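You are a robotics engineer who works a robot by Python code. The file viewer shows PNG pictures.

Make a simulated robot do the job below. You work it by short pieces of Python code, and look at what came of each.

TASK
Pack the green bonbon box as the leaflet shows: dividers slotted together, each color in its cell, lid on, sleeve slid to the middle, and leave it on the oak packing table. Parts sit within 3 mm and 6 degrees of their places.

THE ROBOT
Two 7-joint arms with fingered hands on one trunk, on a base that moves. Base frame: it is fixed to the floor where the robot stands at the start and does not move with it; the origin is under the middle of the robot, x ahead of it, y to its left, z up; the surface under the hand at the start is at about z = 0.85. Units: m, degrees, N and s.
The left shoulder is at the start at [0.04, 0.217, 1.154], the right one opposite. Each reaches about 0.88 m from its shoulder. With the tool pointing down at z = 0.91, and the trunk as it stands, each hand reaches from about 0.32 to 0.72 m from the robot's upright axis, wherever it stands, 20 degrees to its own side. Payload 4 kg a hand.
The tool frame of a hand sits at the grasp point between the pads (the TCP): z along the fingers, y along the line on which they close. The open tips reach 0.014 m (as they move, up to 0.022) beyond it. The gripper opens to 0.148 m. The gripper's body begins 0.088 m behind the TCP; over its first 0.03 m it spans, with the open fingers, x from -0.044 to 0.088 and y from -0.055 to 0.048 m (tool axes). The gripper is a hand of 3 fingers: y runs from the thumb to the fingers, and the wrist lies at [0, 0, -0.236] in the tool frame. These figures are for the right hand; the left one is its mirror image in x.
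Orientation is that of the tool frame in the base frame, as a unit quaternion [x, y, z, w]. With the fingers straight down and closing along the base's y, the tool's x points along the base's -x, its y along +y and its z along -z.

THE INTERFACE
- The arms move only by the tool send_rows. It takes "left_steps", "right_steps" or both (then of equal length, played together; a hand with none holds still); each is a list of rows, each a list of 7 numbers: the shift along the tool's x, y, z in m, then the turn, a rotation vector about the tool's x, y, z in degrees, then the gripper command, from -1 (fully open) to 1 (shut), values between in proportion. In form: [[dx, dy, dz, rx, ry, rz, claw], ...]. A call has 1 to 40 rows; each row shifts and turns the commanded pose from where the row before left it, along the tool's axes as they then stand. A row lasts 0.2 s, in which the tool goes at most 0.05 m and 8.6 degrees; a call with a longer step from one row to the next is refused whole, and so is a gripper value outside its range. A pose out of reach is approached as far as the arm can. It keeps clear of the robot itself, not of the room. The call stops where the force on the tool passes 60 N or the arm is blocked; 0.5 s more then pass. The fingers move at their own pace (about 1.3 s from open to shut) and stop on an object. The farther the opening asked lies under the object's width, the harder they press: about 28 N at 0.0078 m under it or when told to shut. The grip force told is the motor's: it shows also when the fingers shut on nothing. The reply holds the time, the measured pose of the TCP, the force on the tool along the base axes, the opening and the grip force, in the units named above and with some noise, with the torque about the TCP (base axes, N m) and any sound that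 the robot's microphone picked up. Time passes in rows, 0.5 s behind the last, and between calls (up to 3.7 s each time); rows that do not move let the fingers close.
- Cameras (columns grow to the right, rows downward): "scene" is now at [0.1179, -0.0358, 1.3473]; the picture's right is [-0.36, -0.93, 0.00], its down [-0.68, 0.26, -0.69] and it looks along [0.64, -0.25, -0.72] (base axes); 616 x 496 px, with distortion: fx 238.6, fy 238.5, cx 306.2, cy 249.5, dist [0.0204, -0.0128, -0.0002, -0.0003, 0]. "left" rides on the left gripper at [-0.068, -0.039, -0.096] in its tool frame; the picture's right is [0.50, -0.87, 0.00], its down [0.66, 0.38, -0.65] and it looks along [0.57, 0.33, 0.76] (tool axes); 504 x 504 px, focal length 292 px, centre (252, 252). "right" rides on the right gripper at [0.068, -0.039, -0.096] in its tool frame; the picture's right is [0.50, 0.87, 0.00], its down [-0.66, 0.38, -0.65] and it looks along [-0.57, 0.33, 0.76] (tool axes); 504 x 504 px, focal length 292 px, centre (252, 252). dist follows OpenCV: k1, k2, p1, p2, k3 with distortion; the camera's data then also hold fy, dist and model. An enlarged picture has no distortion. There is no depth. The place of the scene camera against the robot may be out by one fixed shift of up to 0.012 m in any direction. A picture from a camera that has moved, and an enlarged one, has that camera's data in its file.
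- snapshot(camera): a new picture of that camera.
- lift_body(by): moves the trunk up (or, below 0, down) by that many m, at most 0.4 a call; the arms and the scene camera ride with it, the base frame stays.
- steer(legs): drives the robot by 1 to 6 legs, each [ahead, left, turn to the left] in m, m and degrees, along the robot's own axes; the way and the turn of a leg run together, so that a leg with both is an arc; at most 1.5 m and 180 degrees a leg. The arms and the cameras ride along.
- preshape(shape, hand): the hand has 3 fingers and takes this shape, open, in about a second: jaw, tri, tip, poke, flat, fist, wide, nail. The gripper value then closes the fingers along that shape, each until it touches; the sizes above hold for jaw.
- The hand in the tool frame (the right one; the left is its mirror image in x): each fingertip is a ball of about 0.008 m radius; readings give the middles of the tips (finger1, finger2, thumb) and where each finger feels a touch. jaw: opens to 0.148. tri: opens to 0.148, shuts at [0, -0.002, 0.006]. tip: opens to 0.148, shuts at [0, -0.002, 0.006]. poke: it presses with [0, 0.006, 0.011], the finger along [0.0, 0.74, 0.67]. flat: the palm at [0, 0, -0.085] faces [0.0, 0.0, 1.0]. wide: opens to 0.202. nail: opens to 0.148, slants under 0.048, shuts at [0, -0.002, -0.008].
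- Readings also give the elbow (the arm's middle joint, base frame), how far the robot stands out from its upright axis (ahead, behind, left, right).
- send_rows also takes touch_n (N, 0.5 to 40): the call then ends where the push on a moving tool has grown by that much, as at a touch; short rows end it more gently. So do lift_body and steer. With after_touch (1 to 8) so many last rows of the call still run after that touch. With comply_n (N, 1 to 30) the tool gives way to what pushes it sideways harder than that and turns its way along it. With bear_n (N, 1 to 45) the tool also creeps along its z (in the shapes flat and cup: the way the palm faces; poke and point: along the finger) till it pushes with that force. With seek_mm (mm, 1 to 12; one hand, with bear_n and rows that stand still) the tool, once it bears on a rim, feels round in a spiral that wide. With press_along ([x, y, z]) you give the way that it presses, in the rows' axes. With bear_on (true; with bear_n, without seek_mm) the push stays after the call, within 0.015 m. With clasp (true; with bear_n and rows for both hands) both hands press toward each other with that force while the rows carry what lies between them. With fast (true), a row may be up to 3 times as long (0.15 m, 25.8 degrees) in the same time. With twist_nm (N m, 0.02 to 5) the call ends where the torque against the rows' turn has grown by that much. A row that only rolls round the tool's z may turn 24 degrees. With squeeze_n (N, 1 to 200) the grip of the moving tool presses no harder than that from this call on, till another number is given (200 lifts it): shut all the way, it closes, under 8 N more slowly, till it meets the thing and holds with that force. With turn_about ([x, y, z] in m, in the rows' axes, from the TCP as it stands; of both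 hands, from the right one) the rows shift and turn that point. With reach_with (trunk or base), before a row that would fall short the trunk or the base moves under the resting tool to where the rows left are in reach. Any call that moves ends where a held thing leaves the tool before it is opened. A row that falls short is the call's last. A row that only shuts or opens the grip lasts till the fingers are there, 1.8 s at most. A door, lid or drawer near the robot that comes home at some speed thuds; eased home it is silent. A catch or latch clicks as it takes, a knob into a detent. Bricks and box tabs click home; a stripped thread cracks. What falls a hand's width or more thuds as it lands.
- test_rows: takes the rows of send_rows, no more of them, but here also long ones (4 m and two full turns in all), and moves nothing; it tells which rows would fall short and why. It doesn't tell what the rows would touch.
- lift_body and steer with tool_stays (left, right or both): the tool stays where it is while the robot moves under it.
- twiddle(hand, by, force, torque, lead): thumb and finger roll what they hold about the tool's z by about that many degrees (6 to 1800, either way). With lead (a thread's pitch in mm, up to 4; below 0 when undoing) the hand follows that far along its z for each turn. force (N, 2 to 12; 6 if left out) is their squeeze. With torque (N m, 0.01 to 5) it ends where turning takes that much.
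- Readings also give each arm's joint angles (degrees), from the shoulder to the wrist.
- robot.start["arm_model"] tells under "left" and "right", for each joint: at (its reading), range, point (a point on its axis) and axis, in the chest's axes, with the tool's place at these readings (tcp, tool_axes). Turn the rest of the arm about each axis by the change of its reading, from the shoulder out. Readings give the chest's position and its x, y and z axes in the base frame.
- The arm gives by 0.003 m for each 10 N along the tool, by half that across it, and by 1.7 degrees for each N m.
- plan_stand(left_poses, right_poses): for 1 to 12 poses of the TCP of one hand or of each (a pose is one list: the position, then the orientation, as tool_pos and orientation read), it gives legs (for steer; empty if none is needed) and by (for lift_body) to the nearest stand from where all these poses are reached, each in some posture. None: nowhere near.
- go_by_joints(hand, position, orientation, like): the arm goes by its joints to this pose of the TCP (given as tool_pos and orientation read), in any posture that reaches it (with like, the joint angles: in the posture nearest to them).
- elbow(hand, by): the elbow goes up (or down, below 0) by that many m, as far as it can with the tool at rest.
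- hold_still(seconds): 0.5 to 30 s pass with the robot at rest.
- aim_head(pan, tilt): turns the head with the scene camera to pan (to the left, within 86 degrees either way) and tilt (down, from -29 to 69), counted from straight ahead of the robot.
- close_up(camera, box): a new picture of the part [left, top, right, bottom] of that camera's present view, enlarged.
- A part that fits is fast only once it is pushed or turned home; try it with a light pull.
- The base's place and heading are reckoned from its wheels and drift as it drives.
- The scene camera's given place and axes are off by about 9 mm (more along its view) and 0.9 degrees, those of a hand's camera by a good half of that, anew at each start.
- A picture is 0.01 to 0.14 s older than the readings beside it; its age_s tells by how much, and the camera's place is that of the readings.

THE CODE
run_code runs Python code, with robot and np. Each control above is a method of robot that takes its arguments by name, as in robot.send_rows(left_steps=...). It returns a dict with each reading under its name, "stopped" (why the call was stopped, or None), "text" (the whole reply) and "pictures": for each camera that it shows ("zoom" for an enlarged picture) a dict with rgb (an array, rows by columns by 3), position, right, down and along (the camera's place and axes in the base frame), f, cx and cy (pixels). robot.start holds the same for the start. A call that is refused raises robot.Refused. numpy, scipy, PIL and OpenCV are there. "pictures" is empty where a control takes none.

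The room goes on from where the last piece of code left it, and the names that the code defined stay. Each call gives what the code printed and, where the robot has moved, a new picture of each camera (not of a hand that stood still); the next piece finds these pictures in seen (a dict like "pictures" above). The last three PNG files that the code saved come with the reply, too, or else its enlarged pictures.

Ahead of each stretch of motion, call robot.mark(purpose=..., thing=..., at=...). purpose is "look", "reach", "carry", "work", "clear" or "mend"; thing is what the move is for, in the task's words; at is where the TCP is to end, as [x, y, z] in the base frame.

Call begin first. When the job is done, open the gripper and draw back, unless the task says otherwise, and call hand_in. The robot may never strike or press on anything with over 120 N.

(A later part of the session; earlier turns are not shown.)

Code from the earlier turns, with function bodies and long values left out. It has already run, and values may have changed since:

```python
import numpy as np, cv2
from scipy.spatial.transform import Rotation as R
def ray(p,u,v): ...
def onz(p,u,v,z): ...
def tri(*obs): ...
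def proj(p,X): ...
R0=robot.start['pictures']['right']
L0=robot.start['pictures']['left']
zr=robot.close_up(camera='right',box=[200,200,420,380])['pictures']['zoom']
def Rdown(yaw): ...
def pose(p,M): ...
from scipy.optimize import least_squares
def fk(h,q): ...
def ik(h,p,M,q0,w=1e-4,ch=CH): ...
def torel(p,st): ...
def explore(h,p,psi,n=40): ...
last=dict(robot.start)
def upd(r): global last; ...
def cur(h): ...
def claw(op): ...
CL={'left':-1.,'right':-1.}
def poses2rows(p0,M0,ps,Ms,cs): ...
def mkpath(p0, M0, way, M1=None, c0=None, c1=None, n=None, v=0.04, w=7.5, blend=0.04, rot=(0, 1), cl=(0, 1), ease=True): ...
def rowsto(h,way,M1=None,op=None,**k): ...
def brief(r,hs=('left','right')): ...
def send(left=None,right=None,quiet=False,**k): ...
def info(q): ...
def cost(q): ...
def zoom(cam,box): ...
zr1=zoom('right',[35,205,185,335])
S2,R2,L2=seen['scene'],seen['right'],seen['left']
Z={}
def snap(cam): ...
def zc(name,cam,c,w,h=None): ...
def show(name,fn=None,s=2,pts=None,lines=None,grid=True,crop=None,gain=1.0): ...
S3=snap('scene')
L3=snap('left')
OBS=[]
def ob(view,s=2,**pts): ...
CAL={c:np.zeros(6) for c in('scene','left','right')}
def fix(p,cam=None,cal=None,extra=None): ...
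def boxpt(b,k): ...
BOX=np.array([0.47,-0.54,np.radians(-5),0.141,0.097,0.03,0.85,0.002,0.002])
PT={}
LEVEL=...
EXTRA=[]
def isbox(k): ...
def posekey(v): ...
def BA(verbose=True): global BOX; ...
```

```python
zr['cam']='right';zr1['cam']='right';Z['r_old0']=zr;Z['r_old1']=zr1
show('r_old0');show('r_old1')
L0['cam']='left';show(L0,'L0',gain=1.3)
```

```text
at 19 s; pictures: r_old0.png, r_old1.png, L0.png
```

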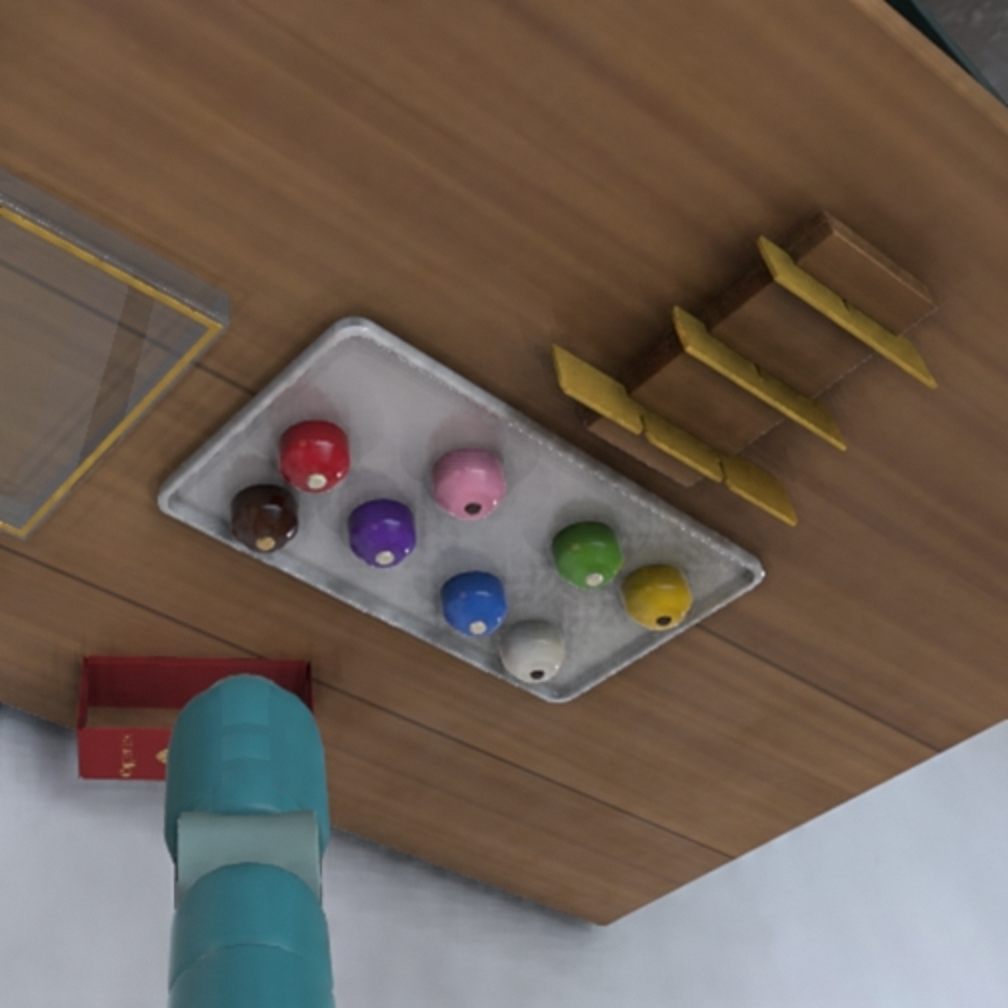

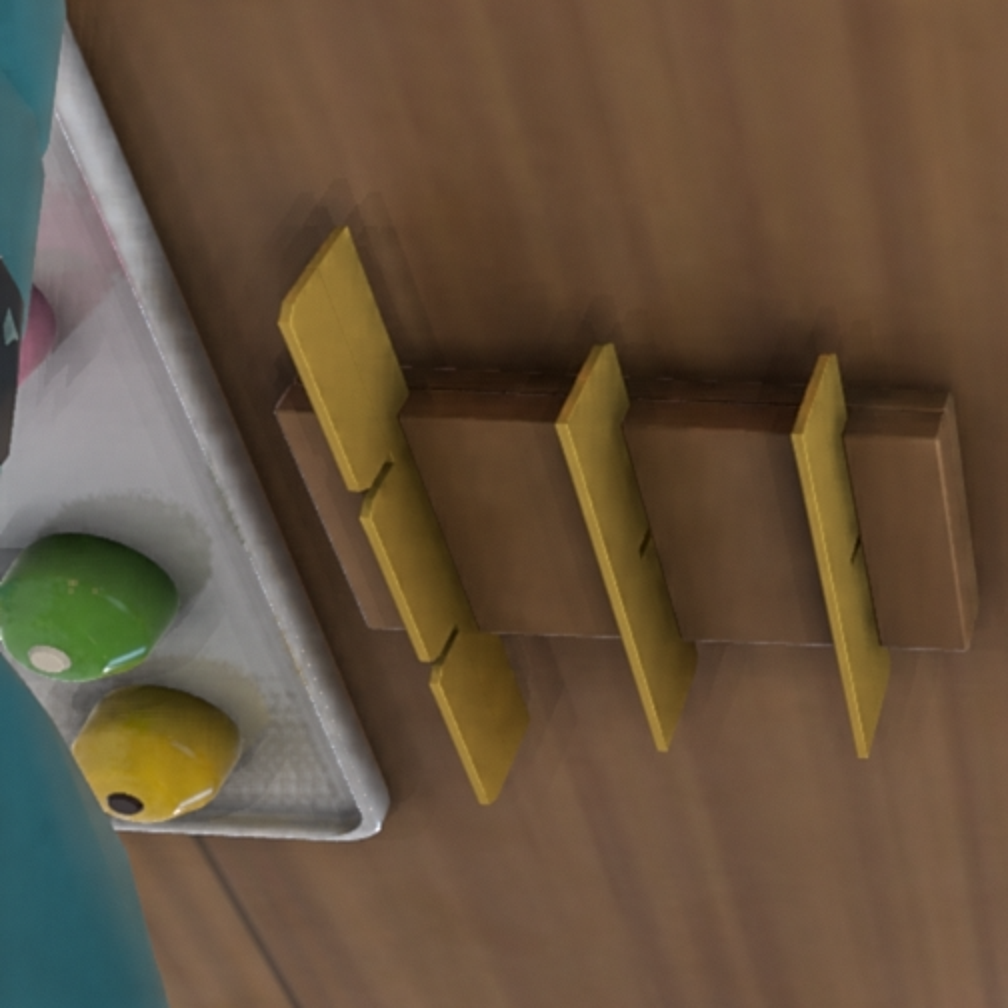

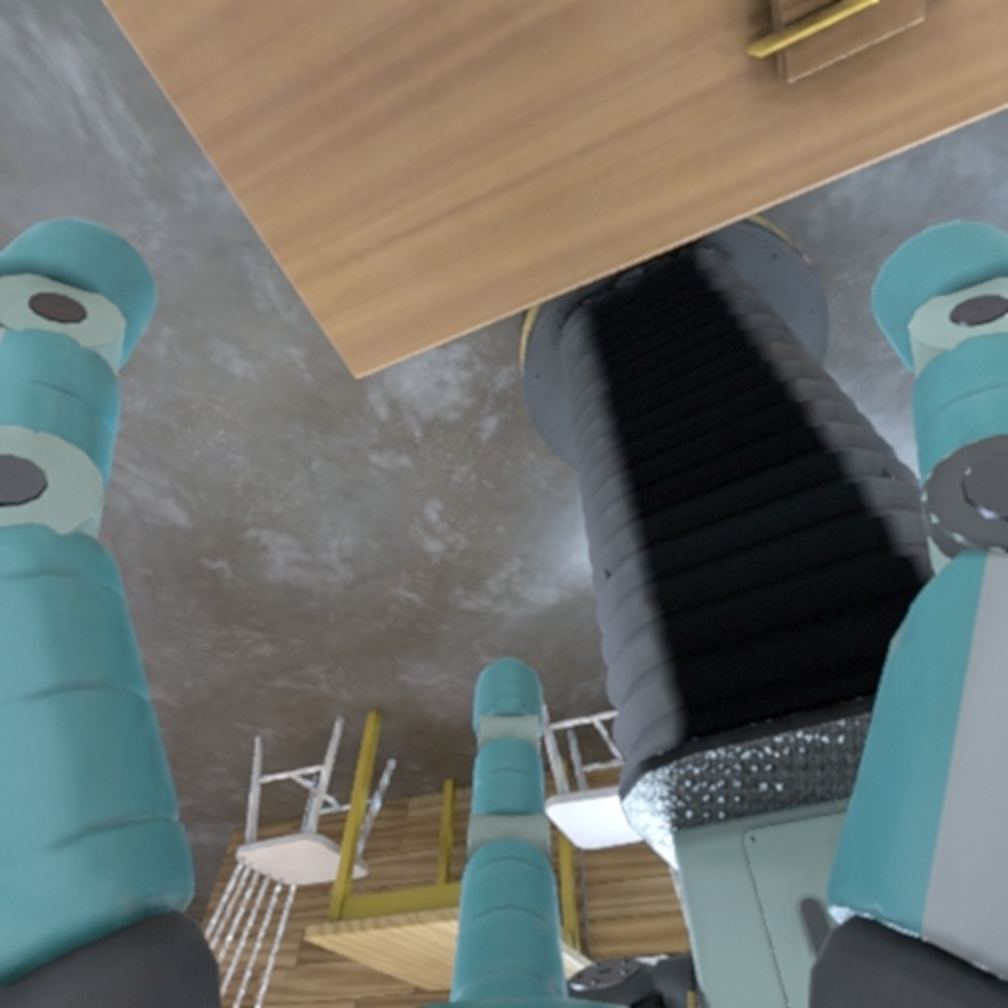

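```python
ob('r_old0',red=(316,482),brown=(266,544),purple=(385,558),pink=(473,509),blue=(478,628),white=(537,674),green=(594,579),yellow=(664,621),s1R=(683,347),s1L=(844,448),s2R=(775,277),s2L=(935,386),lgL=(794,524),lidNL=(221,326),lidFL=(22,537))
ob('r_old1',green=(49,659),yellow=(124,803),s1R=(563,427),s1L=(662,750),s2R=(797,438),s2L=(863,757),lgL=(486,803),lgR=(284,325),rNL=(965,650),rFR=(277,409),lgc=(366,517),lga=(434,683))
ob('s_tray',yellow=(180,493),blue=(532,353));ob('s_lid',lidNL=(307,626),lidFL=(404,170))
Z['l_old0']=L0;ob('l_old0',s2L=(753,53),rNL=(789,81))
Z['r_old0'].update(grp='o0',old=1);Z['r_old1'].update(grp='o1',old=1);Z['l_old0'].update(grp='o0',old=1,sig=0.6)
LEVEL.append(['lidNL','lidFL','lidNR'])
# nominal camera-in-tool from start data
def camintool(p,pos,M):
    q=dict(p);q['position']=M.T@(p['position']-pos)
    for k in('right','down','along'): q[k]=M.T@p[k]
    return q
for h,p in(('left',L0),('right',R0)):
    q=camintool(p,np.array(robot.start[h+'_tool_pos']),R.from_quat(robot.start[h+'_orientation']).as_matrix());print(h,q['position'],q['right'],q['down'],q['along'])
def nom(h,p):
    q=dict(p);s=1 if h=='right' else -1;c30=np.cos(np.pi/6)
    q['position']=np.array([s*0.0677,-0.0391,-0.096]);hd=np.array([-s*c30,0.5,0]);t=np.arctan2(0.654,0.7563)
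    q['along']=hd*np.sin(t)+np.array([0,0,np.cos(t)]);q['down']=hd*np.cos(t)-np.array([0,0,np.sin(t)]);q['right']=np.cross(q['down'],q['along']);q['cam']=h;return q
NL0=nom('left',L0);NR0=nom('right',R0);print(NL0['right'],NL0['down'],NL0['along'])
def sym(cal,b,P):
    e=[]
    for N,pair,tip in((NL0,((28.5,153.5),(489.5,155)),254.5),(NR0,None,254.3)):
        q=fix(N,cal=cal);n=N['right']
        if pair:
            A=onz(q,*pair[0],-0.013);B=onz(q,*pair[1],-0.013);Bm=B-2*n*(n@B);e+=list(((A-Bm)/0.001)[:2])
        X=onz(q,tip,332,0.012);e.append(n@X/0.0006)
    return e
EXTRA[:]=[sym]
OLD=np.zeros(4)
def oldfix(q,o):
    Rz=R.from_rotvec([0,0,o[2]]).as_matrix();c=np.array([0.6,-0.2,0]);q=dict(q)
    q['position']=Rz@(q['position']-c)+c+[o[0],o[1],o[3]]
    for k in('right','down','along'): q[k]=Rz@q[k]
    return q
def BA(verbose=True):
    global BOX,OLD,EX
    names=sorted({k for v,k,_,_ in OBS if not isbox(k) and sum(o[1]==k for o in OBS)>1})
    for k in names:
        if k not in PT: PT[k]=tri(*[(fix(Z[v]),x,y) for v,kk,x,y in OBS if kk==k])[0]
    keys=sorted({posekey(o[0]) for o in OBS},key=str);use=[o for o in OBS if isbox(o[1]) or o[1] in names]
    x0=np.r_[CAL['scene'],CAL['left'],CAL['right'],BOX,OLD,np.zeros(6*len(keys)),np.concatenate([PT[k] for k in names])]
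    byv={}
    for o in use: byv.setdefault(o[0],[]).append(o)
    use=[o for v in byv for o in byv[v]]
    def un(x):
        n=31+6*len(keys)
        return dict(scene=x[:6],left=x[6:12],right=x[12:18]),x[18:27],x[27:31],{k:x[31+6*i:37+6*i] for i,k in enumerate(keys)},{k:x[n+3*i:n+3*i+3] for i,k in enumerate(names)}
    def f(x,det=False):
        cal,b,old,ex,P=un(x);e=[]
        for v,os_ in byv.items():
            q=fix(Z[v],cal=cal,extra=ex[posekey(v)])
            if Z[v].get('old'): q=oldfix(q,old)
            X=[boxpt(b,k) if isbox(k) else P[k] for _,k,_,_ in os_]
            e+=list(((proj(q,X)-np.array([o[2:] for o in os_]))/Z[v].get('sig',0.8)).ravel())
        if det: return np.array(e).reshape(-1,2)
        e+=list(cal['scene']/([0.009]*3+[0.01]*3))+list(cal['left']/([0.003]*3+[0.006]*3))+list(cal['right']/([0.003]*3+[0.006]*3))
        e+=list(old/[0.02,0.02,0.02,0.0005])
        for k in keys: e+=list(ex[k]/([0.0003]*3+[0.0012]*3))
        for g in LEVEL:
            zs=np.array([P[k][2] for k in g if k in P]);e+=list((zs-zs.mean())/0.0003) if len(zs) else []
        e+=[(b[7]-0.002)/0.001,(b[8]-0.002)/0.001]
        for fn in EXTRA: e+=list(fn(cal,b,P))
        return np.array(e)
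    s=least_squares(f,x0,x_scale=0.001,loss='soft_l1',f_scale=2.0,max_nfev=25);cal,BOX,OLD,EX,P=un(s.x);CAL.update(cal);PT.update(P)
    sd=np.sqrt(np.diag(np.linalg.inv(s.jac.T@s.jac)))
    if verbose:
        for i,c in enumerate(CAL): print(c,'mm',(CAL[c][:3]*1000).round(1),'deg',np.degrees(CAL[c][3:]).round(2),'sd',(sd[6*i:6*i+3]*1000).round(1))
        print('box',BOX,'yaw',np.degrees(BOX[2]),'sd',(sd[18:27]*1000).round(1),'old',OLD)
        E=f(s.x,True);print('rms',np.sqrt((E**2).mean()),[(o[0],o[1],e.round(1).tolist()) for o,e in zip(use,E) if np.abs(e).max()>2.5])
BA()
for k,v in PT.items(): print(k,v)
for N,c in((NL0,[0.0707,0.0411,0.006]),(NR0,[-0.0708,0.041,0.006])):
    q=fix(N);uv=proj(q,c)[0];print('far tip centre',uv,'apex',uv[1]-292.4*0.008/((np.array(c)-q['position'])@q['along'])*1.04)
```

```text
left [-0.0677 -0.0402 -0.0952] [ 0.499  -0.8665  0.0009] [ 0.6565  0.3774 -0.6532] [0.5657 0.3265 0.7572]
right [ 0.0672 -0.0385 -0.096 ] [ 0.4972  0.8676 -0.001 ] [-0.657   0.3758 -0.6536] [-0.5668  0.3256  0.7568]
[ 0.5   -0.866  0.   ] [ 0.6551  0.3782 -0.6541] [0.5665 0.327  0.7564]
scene mm [-3.6 13.2 -8.4] deg [0.05 0.55 0.61] sd [1.7 2.  2.1]
left mm [-0.6 -1.6 -1.4] deg [-0.03 -0.39 -0.34] sd [0.5 1.8 1.9]
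right mm [-1.7 -2.9  4.5] deg [-0.4   0.34  0.42] sd [0.7 1.8 1.9]
box [ 0.4709 -0.5289 -0.1108  0.1415  0.0975  0.0313  0.8493  0.0022  0.0039] yaw -6.3512180595068655 sd [0.6 0.7 1.7 0.4 0.2 0.2 2.5 0.3 0.5] old [-0.0067  0.0087 -0.0012 -0.    ]
rms 0.6808229976168765 [('l_old0', 's2L', [4.1, 0.3]), ('l_old0', 'rNL', [-2.6, 0.1])]
brown [ 0.7265 -0.2506  0.8739]
green [ 0.6792 -0.1154  0.874 ]
leafBL [ 0.5777 -0.456   0.8547]
lgL [ 0.6076 -0.0705  0.8782]
lgR [ 0.5931 -0.2008  0.8788]
lga [ 0.603  -0.1103  0.8789]
lgc [ 0.598  -0.1557  0.8787]
lidNR [ 0.6237 -0.4211  0.868 ]
pink [ 0.6673 -0.1875  0.8738]
purple [ 0.7106 -0.2015  0.8739]
rFL [ 0.6232 -0.1083  0.8616]
rFR [ 0.6164 -0.1673  0.8617]
rNL [ 0.5041 -0.0958  0.862 ]
red [ 0.6842 -0.2519  0.8739]
s1L [ 0.5652 -0.0871  0.8786]
s1R [ 0.5551 -0.1763  0.8787]
s2L [ 0.5252 -0.0825  0.8785]
s2R [ 0.5154 -0.1718  0.8787]
blue [ 0.731  -0.138   0.8739]
lidFL [ 0.7782 -0.3383  0.8679]
lidNL [ 0.6354 -0.3221  0.8678]
yellow [ 0.687  -0.0688  0.8739]
far tip centre [254.0455 341.0118] apex 327.73034726056875
far tip centre [254.0242 344.026 ] apex 330.3356132879972
at 19 s; pictures: none, as the robot has not moved
```

```python
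print(last['left_fingertips'],last['left_opening'])
def uv2(a): return np.array([np.cos(np.radians(a)),np.sin(np.radians(a)),0])
lc=(PT['lgL']+PT['lgR'])/2
PSI=173.65
g=lc+0.003*uv2(PSI);g[2]=0.8797
robot.mark(purpose='reach',thing='long divider',at=list(map(float,g)))
r=send(left=rowsto('left',[g+[0,0,0.028]],Rdown(PSI),op=0.032,v=0.03))
print(r['left_fingertips'])
GRP=1
def look(name,cam,X,w,s=2,gain=1.0,pts=None,disp=True):
    base=snap(cam);c=proj(fix(base,cam),X)[0];p=zc(name,cam,c,w);p['grp']=0 if cam=='scene' else GRP
    if cam!='scene': p['tool']=cur(cam)
    if disp: show(name,s=s,gain=gain,pts=None if pts is None else proj(fix(p),pts)-0.5)
    return p
look('l1','left',lc,330);look('s1','scene',lc+[0,0,0.01],90)
for k in ('lgL','lgR','lga','lgc','s1L','s1R','s2L','s2R','rFL','rFR','rNL','pink','red'): print(k,(proj(fix(Z['l1']),PT[k])[0]*2).round(0))
```

```text
[[-0.0319, 0.0185, 0.0056], [0.0317, 0.0194, 0.0054], [0.0014, -0.0375, 0.0057]] 0.0583
t 20.5 stopped None
left [0.5969, -0.1358, 0.9057] psi 173.84 z [-0.0016 -0.0042 -1.    ] F [-0.1, 0.8, 0.0] M [-0.02, 0.03, 0.01] op 0.0303 gf 0.0 q [95.5, 76.3, -98.4, 125.7, -123.8, 104.7, 28.4] el [0.4602, 0.1109, 1.1611]
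  | left joints allow a turn about the tool's z of: [200.0, -150.0]
[[-0.0151, 0.0088, 0.0039], [0.015, 0.0091, 0.0038], [0.0005, -0.0201, 0.0042]]
lgL [242.  93.]
lgR [659. 747.]
lga [419. 374.]
lgc [559. 592.]
s1L [120. 396.]
s1R [435. 754.]
s2L [-64. 509.]
s2R [279. 814.]
rFL [523. 238.]
rFR [670. 530.]
rNL [-25. 565.]
pink [1015.  503.]
red [1194.  688.]
at 21 s; pictures: scene, left, l1.png, s1.png
```

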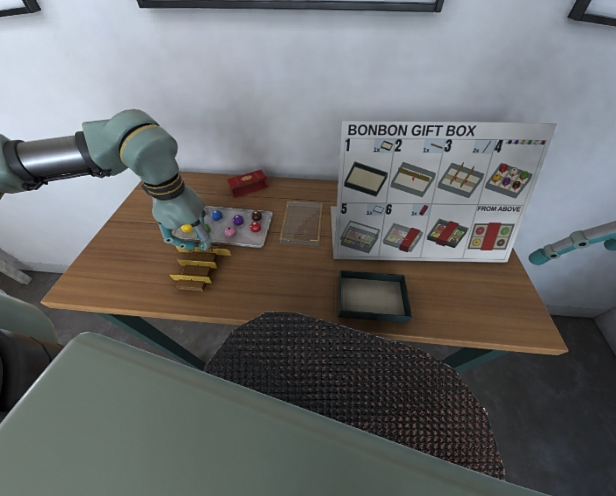

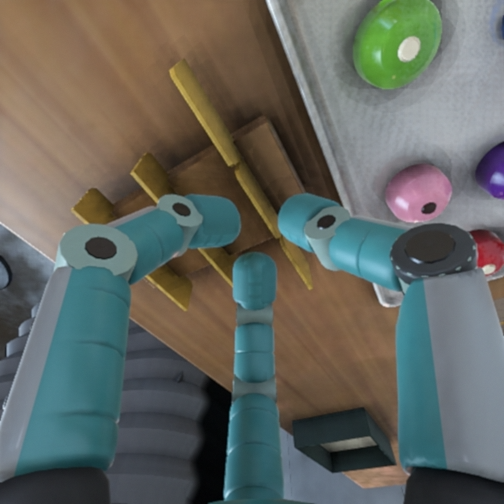

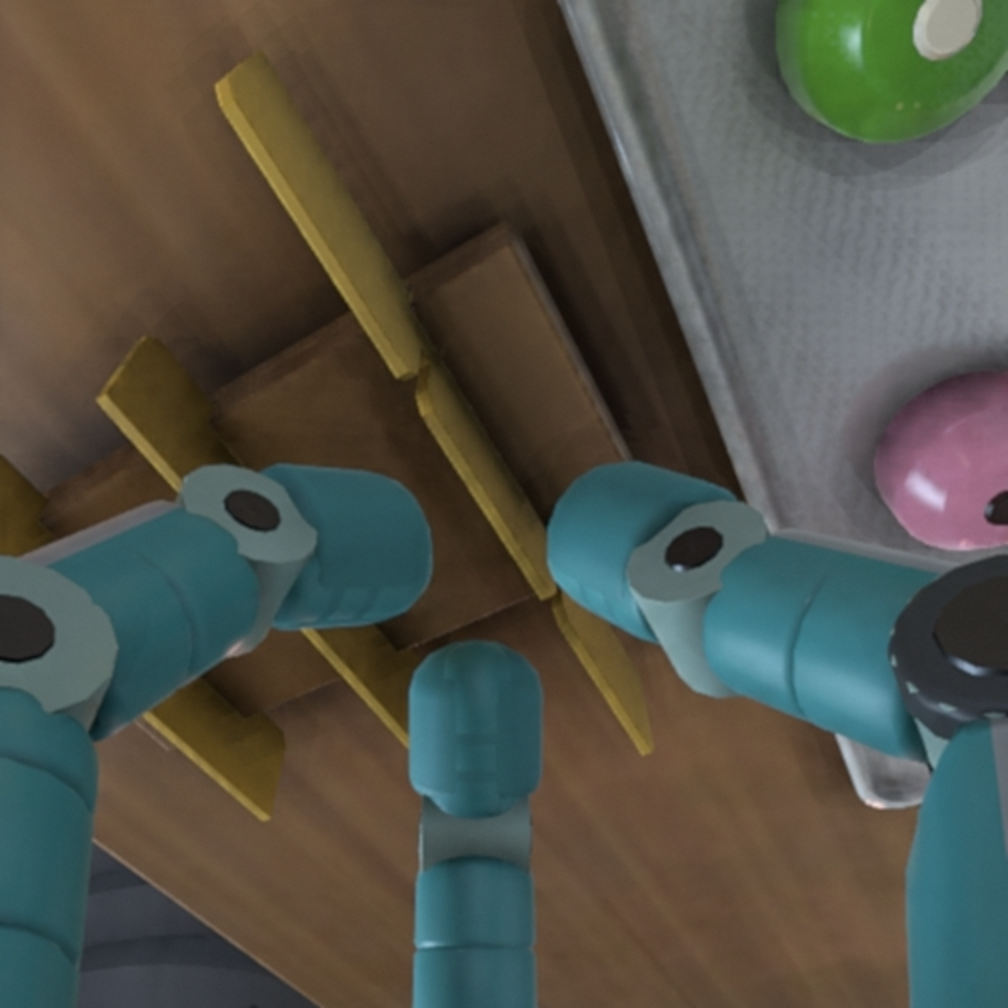

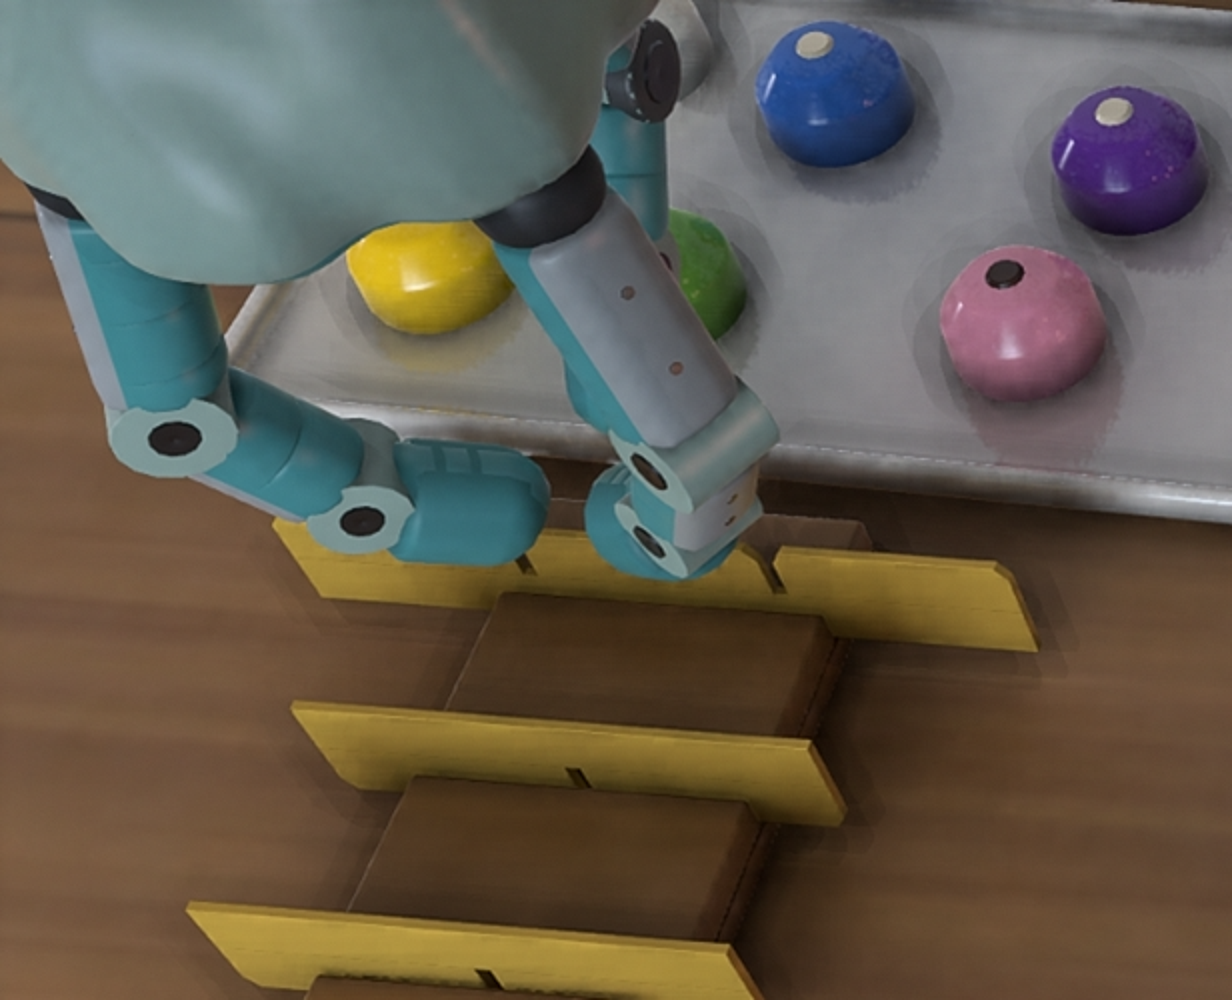

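```python
ob('l1',lgL=(222,90),lga=(403,375),lgc=(547,595),s1L=(102,400),lgR=(648,752),rFL=(507,232),s2R=(266,818),green=(947,24))
Z['s1']['grp']=1
ob('s1',s1L=(294,705),s1R=(810,740),s2L=(190,905),s2R=(728,946),lgR=(998,562),rFR=(861,522),pink=(1005,273),purple=(1114,110),blue=(814,44))
BA()
print(Z['l1']['position'],Z['l1']['tool'][0],Z['s1']['position'],S3['position'])
print({k:v*1000 for k,v in EX.items()})
for k in('lgL','lgR','lga','lgc'): print(k,PT[k])
def tool_view(p):
    N=nom(p['cam'],p);return fix(N)
q=tool_view(Z['l1'])
for nm,d,lat,uvs in (('finger1',np.array([-0.866,0.5,0]),np.array([-0.5,-0.866,0]),[(253,511),(12,628)]),('thumb',np.array([0,-1.,0]),np.array([-1.,0,0]),[(694,549),(1010,625)])):
    for u,v in uvs:
        o,dd=ray(q,u/2,v/2)
        for w in (0.008,0.009):
            X=o+dd*(w-o@lat)/(dd@lat);print(nm,w,'r %.4f z %.4f'%(X@d,X[2]))
print(proj(q,np.array(last['left_fingertips']))*2)
```

```text
scene mm [-2.9 12.4 -9.8] deg [0.05 0.45 0.56] sd [1.6 1.9 2. ]
left mm [-0.8  1.  -1.7] deg [ 0.01 -0.31 -0.44] sd [0.5 1.7 1.8]
right mm [-1.9 -0.4  3.3] deg [-0.36  0.45  0.34] sd [0.8 1.7 1.8]
box [ 0.4703 -0.5286 -0.109   0.1412  0.0973  0.0312  0.8521  0.0022  0.0038] yaw -6.245228501827744 sd [0.7 0.7 1.7 0.4 0.2 0.2 2.3 0.3 0.5] old [-0.0075  0.0076 -0.0018  0.0001]
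rms 0.7012319192720359 [('l_old0', 's2L', [4.8, 0.3])]
[ 0.6415 -0.0724  1.001 ] [ 0.5969 -0.1358  0.9057] [ 0.2501 -0.3854  1.3363] [ 0.2501 -0.3854  1.3363]
{('left', 'o0'): array([ 0.0917,  0.036 , -0.0002, -0.1542,  0.2802,  0.3565]), ('left', 0): array([-0.6099,  0.071 , -0.5777,  0.0902, -1.4127, -0.9028]), ('left', 1): array([ 0.811 , -0.0968,  0.5332,  0.0647,  1.3009,  0.2088]), ('right', 'o0'): array([ 0.1129,  0.085 ,  0.0771, -0.3315,  0.4335,  0.7763]), ('right', 'o1'): array([-0.0264, -0.0538, -0.0686,  0.0627, -0.3382, -0.528 ]), ('right', 0): array([ 0.0438, -0.0327,  0.018 ,  0.0376,  0.6227, -0.1287]), ('scene', 0): array([ 0.0175, -0.025 , -0.0504, -0.0395,  0.2091,  0.0173]), ('scene', 1): array([-0.0207,  0.0364,  0.0407,  0.0511, -0.103 ,  0.1095])}
lgL [ 0.6059 -0.071   0.8812]
lgR [ 0.5915 -0.2011  0.8819]
lga [ 0.6013 -0.1107  0.8819]
lgc [ 0.5964 -0.156   0.8818]
finger1 0.008 r 0.0340 z -0.0128
finger1 0.009 r 0.0341 z -0.0142
finger1 0.008 r 0.0490 z -0.0423
finger1 0.009 r 0.0488 z -0.0432
thumb 0.008 r 0.0315 z -0.0178
thumb 0.009 r 0.0316 z -0.0191
thumb 0.008 r 0.0529 z -0.0433
thumb 0.009 r 0.0526 z -0.0442
[[368.0907 539.8861]
 [474.2614 679.9756]
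 [607.5109 534.6245]]
at 21 s; pictures: none, as the robot has not moved
```

```python
for i in range(4):
    r=robot.snapshot(camera='left');p=r['pictures']['left'];print([k for k in r.keys()],p['position'],p['along'],p['age_s'])
print(r['text'])
t=robot.test_rows(left_steps=[[0,0,0,0,0,0,CL['left']]]);print(t['text'])
print(seen['left']['position'],seen['left']['along'])
CHp=np.array(last['chest position']);CA=np.array(last['chest axes']).T
p,M,_=fk('left',last['left_joint angles']);print(CHp+CA@p,CHp)
```

```text
['stopped', 'text', 'taken', 'pictures'] [ 0.6415 -0.0724  1.001 ] [-0.3875 -0.5289 -0.7551] 0.018
['stopped', 'text', 'taken', 'pictures'] [ 0.6415 -0.0724  1.001 ] [-0.3875 -0.5289 -0.7551] 0.018
['stopped', 'text', 'taken', 'pictures'] [ 0.6415 -0.0724  1.001 ] [-0.3875 -0.5289 -0.7551] 0.018
['stopped', 'text', 'taken', 'pictures'] [ 0.6415 -0.0724  1.001 ] [-0.3875 -0.5289 -0.7551] 0.018
taken
every row is in reach
left fingertips at the last pose, as now bent (base frame): [[0.591, -0.119, 0.903], [0.587, -0.148, 0.903], [0.619, -0.137, 0.903]]
[ 0.6415 -0.0724  1.001 ] [-0.3875 -0.5289 -0.7551]
[ 0.5945 -0.1338  0.9074] [ 0.141  -0.378   1.1514]
at 21 s; pictures: scene
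```

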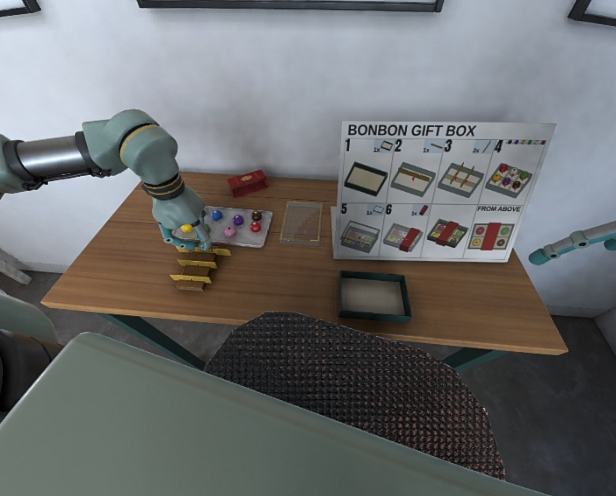

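```python
print(L2['position'],L2['along'],L2['right']);print(L3['position'],L3['along'],L3['right'])
for i in range(3):
    r=upd(robot.hold_still(seconds=0.5));p=snap('left');s=snap('scene');print(r['t'],r['left_tool_pos'],r['left_orientation'],r['left_joint angles'],r['chest position'],r['robot x, y, heading'],'|',p['position'],p['along'],p['right'],s['position'])
```

```text
[ 0.6406 -0.0818  1.1159] [-0.386  -0.5311 -0.7543] [ 0.8073 -0.5901  0.0023]
[ 0.6412 -0.0858  1.1156] [-0.3875 -0.5289 -0.7551] [ 0.807  -0.5906 -0.0005]
21.0 [0.5968, -0.1358, 0.9059] [-0.668, 0.744, -0.001, -0.002] [95.5, 76.3, -98.4, 125.7, -123.7, 104.7, 28.4] [0.141, -0.378, 1.1514] [0.1378, -0.3795, -18.4] | [ 0.6414 -0.0724  1.0012] [-0.3873 -0.5291 -0.755 ] [ 0.8066 -0.5911  0.0005] [ 0.25   -0.3853  1.3363]
21.5 [0.5969, -0.1358, 0.906] [-0.668, 0.744, -0.001, -0.002] [95.5, 76.3, -98.4, 125.7, -123.7, 104.7, 28.4] [0.141, -0.378, 1.1514] [0.1378, -0.3795, -18.4] | [ 0.6414 -0.0724  1.0013] [-0.3871 -0.5292 -0.755 ] [ 0.8067 -0.591   0.0007] [ 0.25   -0.3853  1.3363]
22.0 [0.5968, -0.1358, 0.906] [-0.668, 0.744, -0.001, -0.002] [95.5, 76.3, -98.4, 125.7, -123.7, 104.7, 28.4] [0.141, -0.378, 1.1514] [0.1378, -0.3795, -18.4] | [ 0.6414 -0.0724  1.0013] [-0.3871 -0.5292 -0.755 ] [ 0.8067 -0.591   0.0007] [ 0.25   -0.3853  1.3363]
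at 22 s; pictures: scene
```

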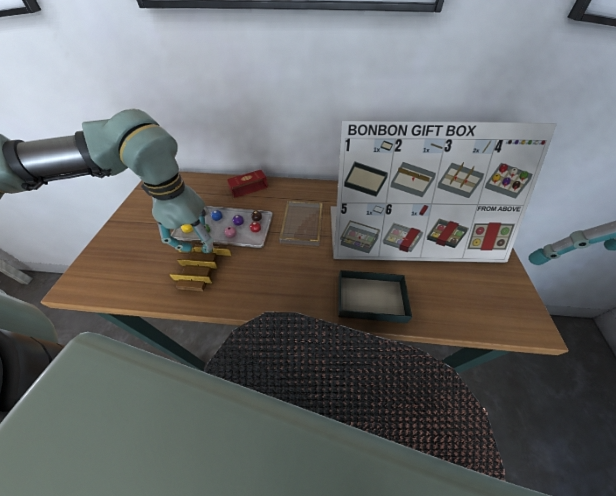

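```python
import inspect
SIGP=[0.0009]*3+[0.003]*3
def BA(verbose=True):
    global BOX,OLD,EX
    names=sorted({k for v,k,_,_ in OBS if not isbox(k) and sum(o[1]==k for o in OBS)>1})
    for k in names:
        if k not in PT: PT[k]=tri(*[(fix(Z[v]),x,y) for v,kk,x,y in OBS if kk==k])[0]
    keys=sorted({posekey(o[0]) for o in OBS},key=str);use=[o for o in OBS if isbox(o[1]) or o[1] in names]
    x0=np.r_[CAL['scene'],CAL['left'],CAL['right'],BOX,OLD,np.concatenate([EX.get(k,np.zeros(6)) for k in keys]),np.concatenate([PT[k] for k in names])]
    byv={}
    for o in use: byv.setdefault(o[0],[]).append(o)
    use=[o for v in byv for o in byv[v]]
    def un(x):
        n=31+6*len(keys)
        return dict(scene=x[:6],left=x[6:12],right=x[12:18]),x[18:27],x[27:31],{k:x[31+6*i:37+6*i] for i,k in enumerate(keys)},{k:x[n+3*i:n+3*i+3] for i,k in enumerate(names)}
    def f(x,det=False):
        cal,b,old,ex,P=un(x);e=[]
        for v,os_ in byv.items():
            q=fix(Z[v],cal=cal,extra=ex[posekey(v)])
            if Z[v].get('old'): q=oldfix(q,old)
            X=[boxpt(b,k) if isbox(k) else P[k] for _,k,_,_ in os_]
            e+=list(((proj(q,X)-np.array([o[2:] for o in os_]))/Z[v].get('sig',0.8)).ravel())
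        if det: return np.array(e).reshape(-1,2)
        e+=list(cal['scene']/([0.009]*3+[0.01]*3))+list(cal['left']/([0.003]*3+[0.006]*3))+list(cal['right']/([0.003]*3+[0.006]*3))
        e+=list(old/[0.02,0.02,0.02,0.0005])
        for k in keys: e+=list(ex[k]/(SIGP if k[0]!='scene' else [0.0003]*3+[0.001]*3))
        for g in LEVEL:
            zs=np.array([P[k][2] for k in g if k in P]);e+=list((zs-zs.mean())/0.0003) if len(zs) else []
        e+=[(b[7]-0.002)/0.001,(b[8]-0.002)/0.001,(b[6]-0.85)/0.004]
        for fn in EXTRA: e+=list(fn(cal,b,P))
        return np.array(e)
    s=least_squares(f,x0,x_scale=0.001,loss='soft_l1',f_scale=2.0,max_nfev=15);cal,BOX,OLD,EX,P=un(s.x);CAL.update(cal);PT.update(P)
    sd=np.sqrt(np.diag(np.linalg.inv(s.jac.T@s.jac)))
    if verbose:
        for i,c in enumerate(CAL): print(c,'mm',(CAL[c][:3]*1000).round(1),'deg',np.degrees(CAL[c][3:]).round(2),'sd',(sd[6*i:6*i+3]*1000).round(1))
        print('box',BOX,'yaw',np.degrees(BOX[2]),'sd',(sd[18:27]*1000).round(1),'old',OLD)
        E=f(s.x,True);print('rms',np.sqrt((E**2).mean()),[(o[0],o[1],e.round(1).tolist()) for o,e in zip(use,E) if np.abs(e).max()>2.5])
Z['l1']['sig']=1.0
BA()
def view(name): return fix(Z[name],extra=EX.get(posekey(name),np.zeros(6)))
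def toolpose(q):
    # tool pose implied by a (corrected) hand-camera view
    N=fix(nom(q['cam'],q));A=np.stack([q['right'],q['down'],q['along']],1);B=np.stack([N['right'],N['down'],N['along']],1)
    M=A@B.T;return q['position']-M@N['position'],M
def psi(M): return np.degrees(np.arctan2(M[1,1],M[0,1]))
p,M=toolpose(view('l1'));print(p,psi(M),M[:,2]);print({k:(v*1000).round(1) for k,v in EX.items()})
for k in('lgL','lgR','lga','lgc'): print(k,PT[k],M.T@(PT[k]-p))
```

```text
scene mm [ -3.1  12.8 -10.5] deg [0.07 0.46 0.56] sd [2.1 1.9 2.1]
left mm [-1.   0.1 -2. ] deg [-0.   -0.27 -0.36] sd [0.6 1.8 1.9]
right mm [-2.  -1.1  2.8] deg [-0.35  0.36  0.31] sd [0.8 1.8 2. ]
box [ 0.4703 -0.5287 -0.1091  0.1415  0.0975  0.0313  0.8515  0.0022  0.0039] yaw -6.253162075876765 sd [1.  1.3 2.3 0.5 0.3 0.2 2.1 0.3 0.5] old [-0.0078  0.0087 -0.0019 -0.    ]
rms 0.6551476977799136 [('l_old0', 's2L', [3.7, 0.2]), ('l_old0', 'rNL', [-3.0, -0.1])]
[ 0.5959 -0.1364  0.9045] 173.8269704923659 [-0.0001 -0.0023 -1.    ]
{('left', 'o0'): array([ 0.3,  0.1,  0. , -0.3,  0.1,  0.7]), ('left', 0): array([-0.6,  0.2, -0.9,  0.2, -1.9, -1.9]), ('left', 1): array([ 0.8, -0.3,  0.7,  0. ,  1.6, -0.2]), ('right', 'o0'): array([ 0.4,  0.4,  0.4, -1. ,  0.2,  1.8]), ('right', 'o1'): array([ 0. , -0.3, -0.2, -0.1,  0.5, -1.2]), ('right', 0): array([ 0.1, -0.2,  0. , -0.4,  2.2,  0.3]), ('scene', 0): array([ 0. , -0. , -0. , -0. ,  0.2,  0. ]), ('scene', 1): array([-0. ,  0. ,  0. ,  0.1, -0.1,  0.1])}
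lgL [ 0.6063 -0.0701  0.8806] [-0.067  -0.0032  0.0237]
lgR [ 0.5919 -0.2006  0.8812] [ 0.0642 -0.0029  0.0234]
lga [ 0.6017 -0.1099  0.8813] [-0.027  -0.0029  0.0231]
lgc [ 0.5968 -0.1554  0.8811] [ 0.0187 -0.003   0.0234]
at 22 s; pictures: none, as the robot has not moved
```

```python
def rel(h,d,rv=(0,0,0),op=None,n=None,**k):
    c1=CL[h] if op is None else claw(op)
    return mkpath(np.zeros(3),np.eye(3),[np.array(d,float)],R.from_rotvec(rv,degrees=True).as_matrix(),CL[h],c1,n=n,**k)
rows=rel('left',[-0.0014,0,0.025],n=4)
rows+=[[0,0,0,0,0,0,1.0],[0,0,0,0,0,0,1.0]]
r=send(left=rows,squeeze_n=10)
print(r['left_fingertips'])
GRP=2
look('l2','left',lc,330);look('s2','scene',lc,90)
```

```text
t 24.9 stopped None
left [0.5988, -0.1327, 0.8819] psi 173.84 z [-0.0016 -0.0042 -1.    ] F [0.5, -0.2, -0.5] M [0.02, 0.03, 0.03] op 0.0023 gf 9.9 q [92.0, 76.4, -99.2, 125.3, -125.0, 100.7, 29.9] el [0.4592, 0.1098, 1.153]
  | left_touch: [[-0.0031, 0.0014, 0.0058], [0.0031, 0.0008, 0.0053], [0.0001, -0.0043, 0.005]]
  | left joints allow a turn about the tool's z of: [210.0, -140.0]
[[-0.0059, 0.0037, 0.0041], [0.0055, 0.0036, 0.005], [-0.0004, -0.0094, 0.0057]]
at 25 s; pictures: scene, left, l2.png, s2.png
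```

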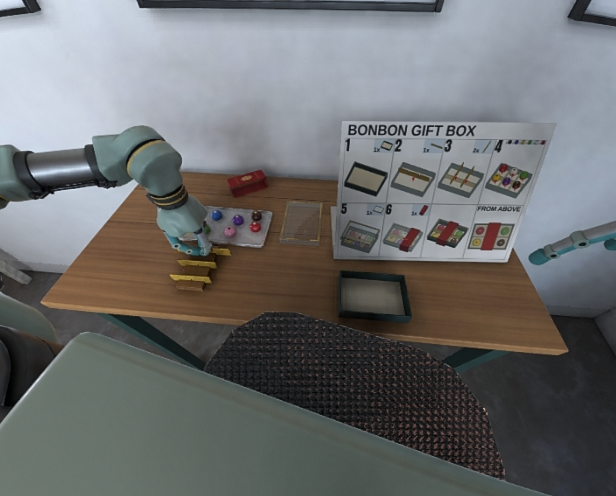

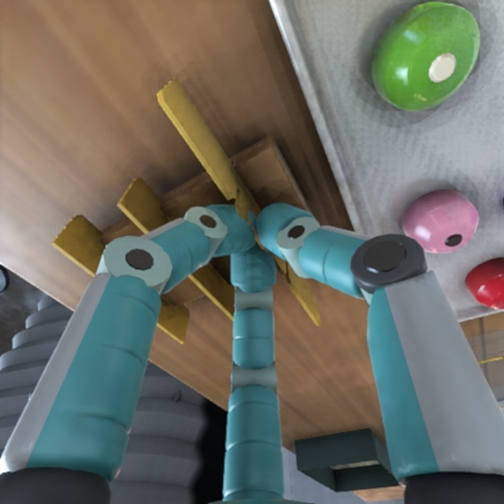

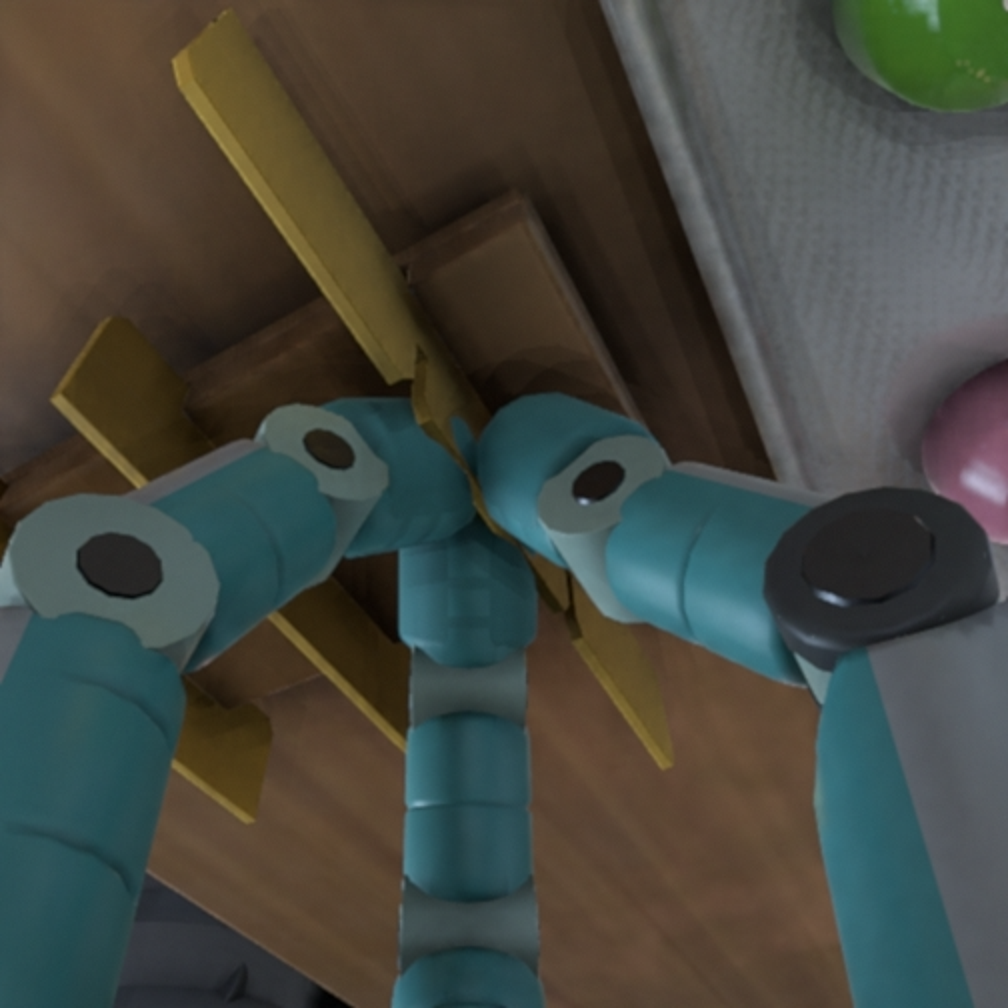

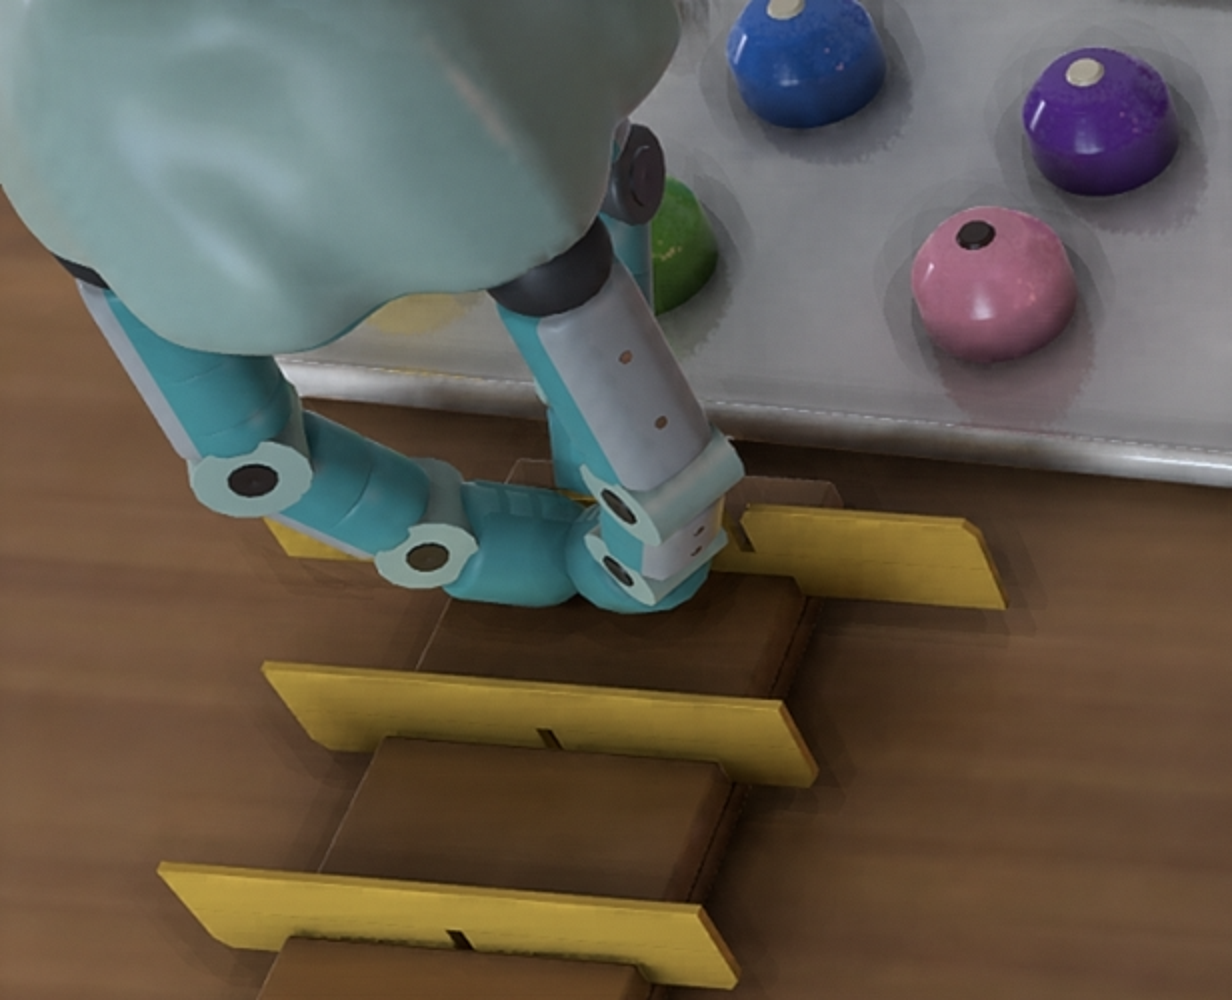

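```python
def camtcp(h):
    p=snap(h);p['cam']=h
    N=nom(h,p);A=np.stack([p['right'],p['down'],p['along']],1);u,_,vt=np.linalg.svd(A);A=u@vt;B=np.stack([N['right'],N['down'],N['along']],1)
    M=A@B.T;return p['position']-M@N['position'],M
def cur(h):
    p,M=camtcp(h);return p,M
p,M=camtcp('left');print(p,psi(M),M[:,2])
bc=np.array([BOX[0],BOX[1],0]);BY=np.degrees(BOX[2])
tg=bc+0.002*uv2(180+BY)+[0,0,0.914]
robot.mark(purpose='carry',thing='long divider',at=[float(tg[0]),float(tg[1]),0.879])
rows=rel('left',[0,0,-0.016],n=2)
p1=p+[0,0,0.016]
rows+=mkpath(p1,M,[p1+[0,0,0.045],tg+[0,0.0,0.03],tg],Rdown(180+BY),1.0,1.0,v=0.04,blend=0.04,rot=(0.2,0.5))
r=send(left=rows);print(r['left_fingertips'])
p,M=camtcp('left');print(p,psi(M),M[:,2],'target',tg)
GRP=3
look('l3','left',bc+[0,0,0.88],504);look('s3','scene',bc+[0,0,0.88],100,gain=1.3);look('r3','right',bc+[0,0,0.885],110,gain=1.3);Z['r3']['grp']=0
```

```text
[ 0.5966 -0.1337  0.8805] 173.7721051585774 [-0.0018 -0.0013 -1.    ]
t 28.3 stopped stopped in row 15 (left hand): the held thing left the tool; the commanded pose is now the measured one
left [0.4887, -0.4625, 0.9415] psi 174.00 z [-0.001   0.0071 -1.    ] F [0.3, 0.1, -0.5] M [-0.07, -0.01, 0.01] op 0.001 gf 10.4 q [92.3, 18.8, -88.2, 122.6, -122.9, 111.4, 79.7] el [0.6066, -0.2091, 1.1693]
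  | left joints allow a turn about the tool's z of: [260.0, -120.0]
  | stopped in row 15 (left hand): the held thing left the tool; the commanded pose is now the measured one
[[-0.0059, 0.0021, 0.0041], [0.0059, 0.0029, 0.0052], [0.0003, -0.0065, 0.0049]]
[ 0.4881 -0.4629  0.9402] 173.91992383025502 [-0.002  0.007 -1.   ] target [ 0.4683 -0.5285  0.914 ]
at 28 s; pictures: scene, left, l3.png, s3.png, r3.png
```

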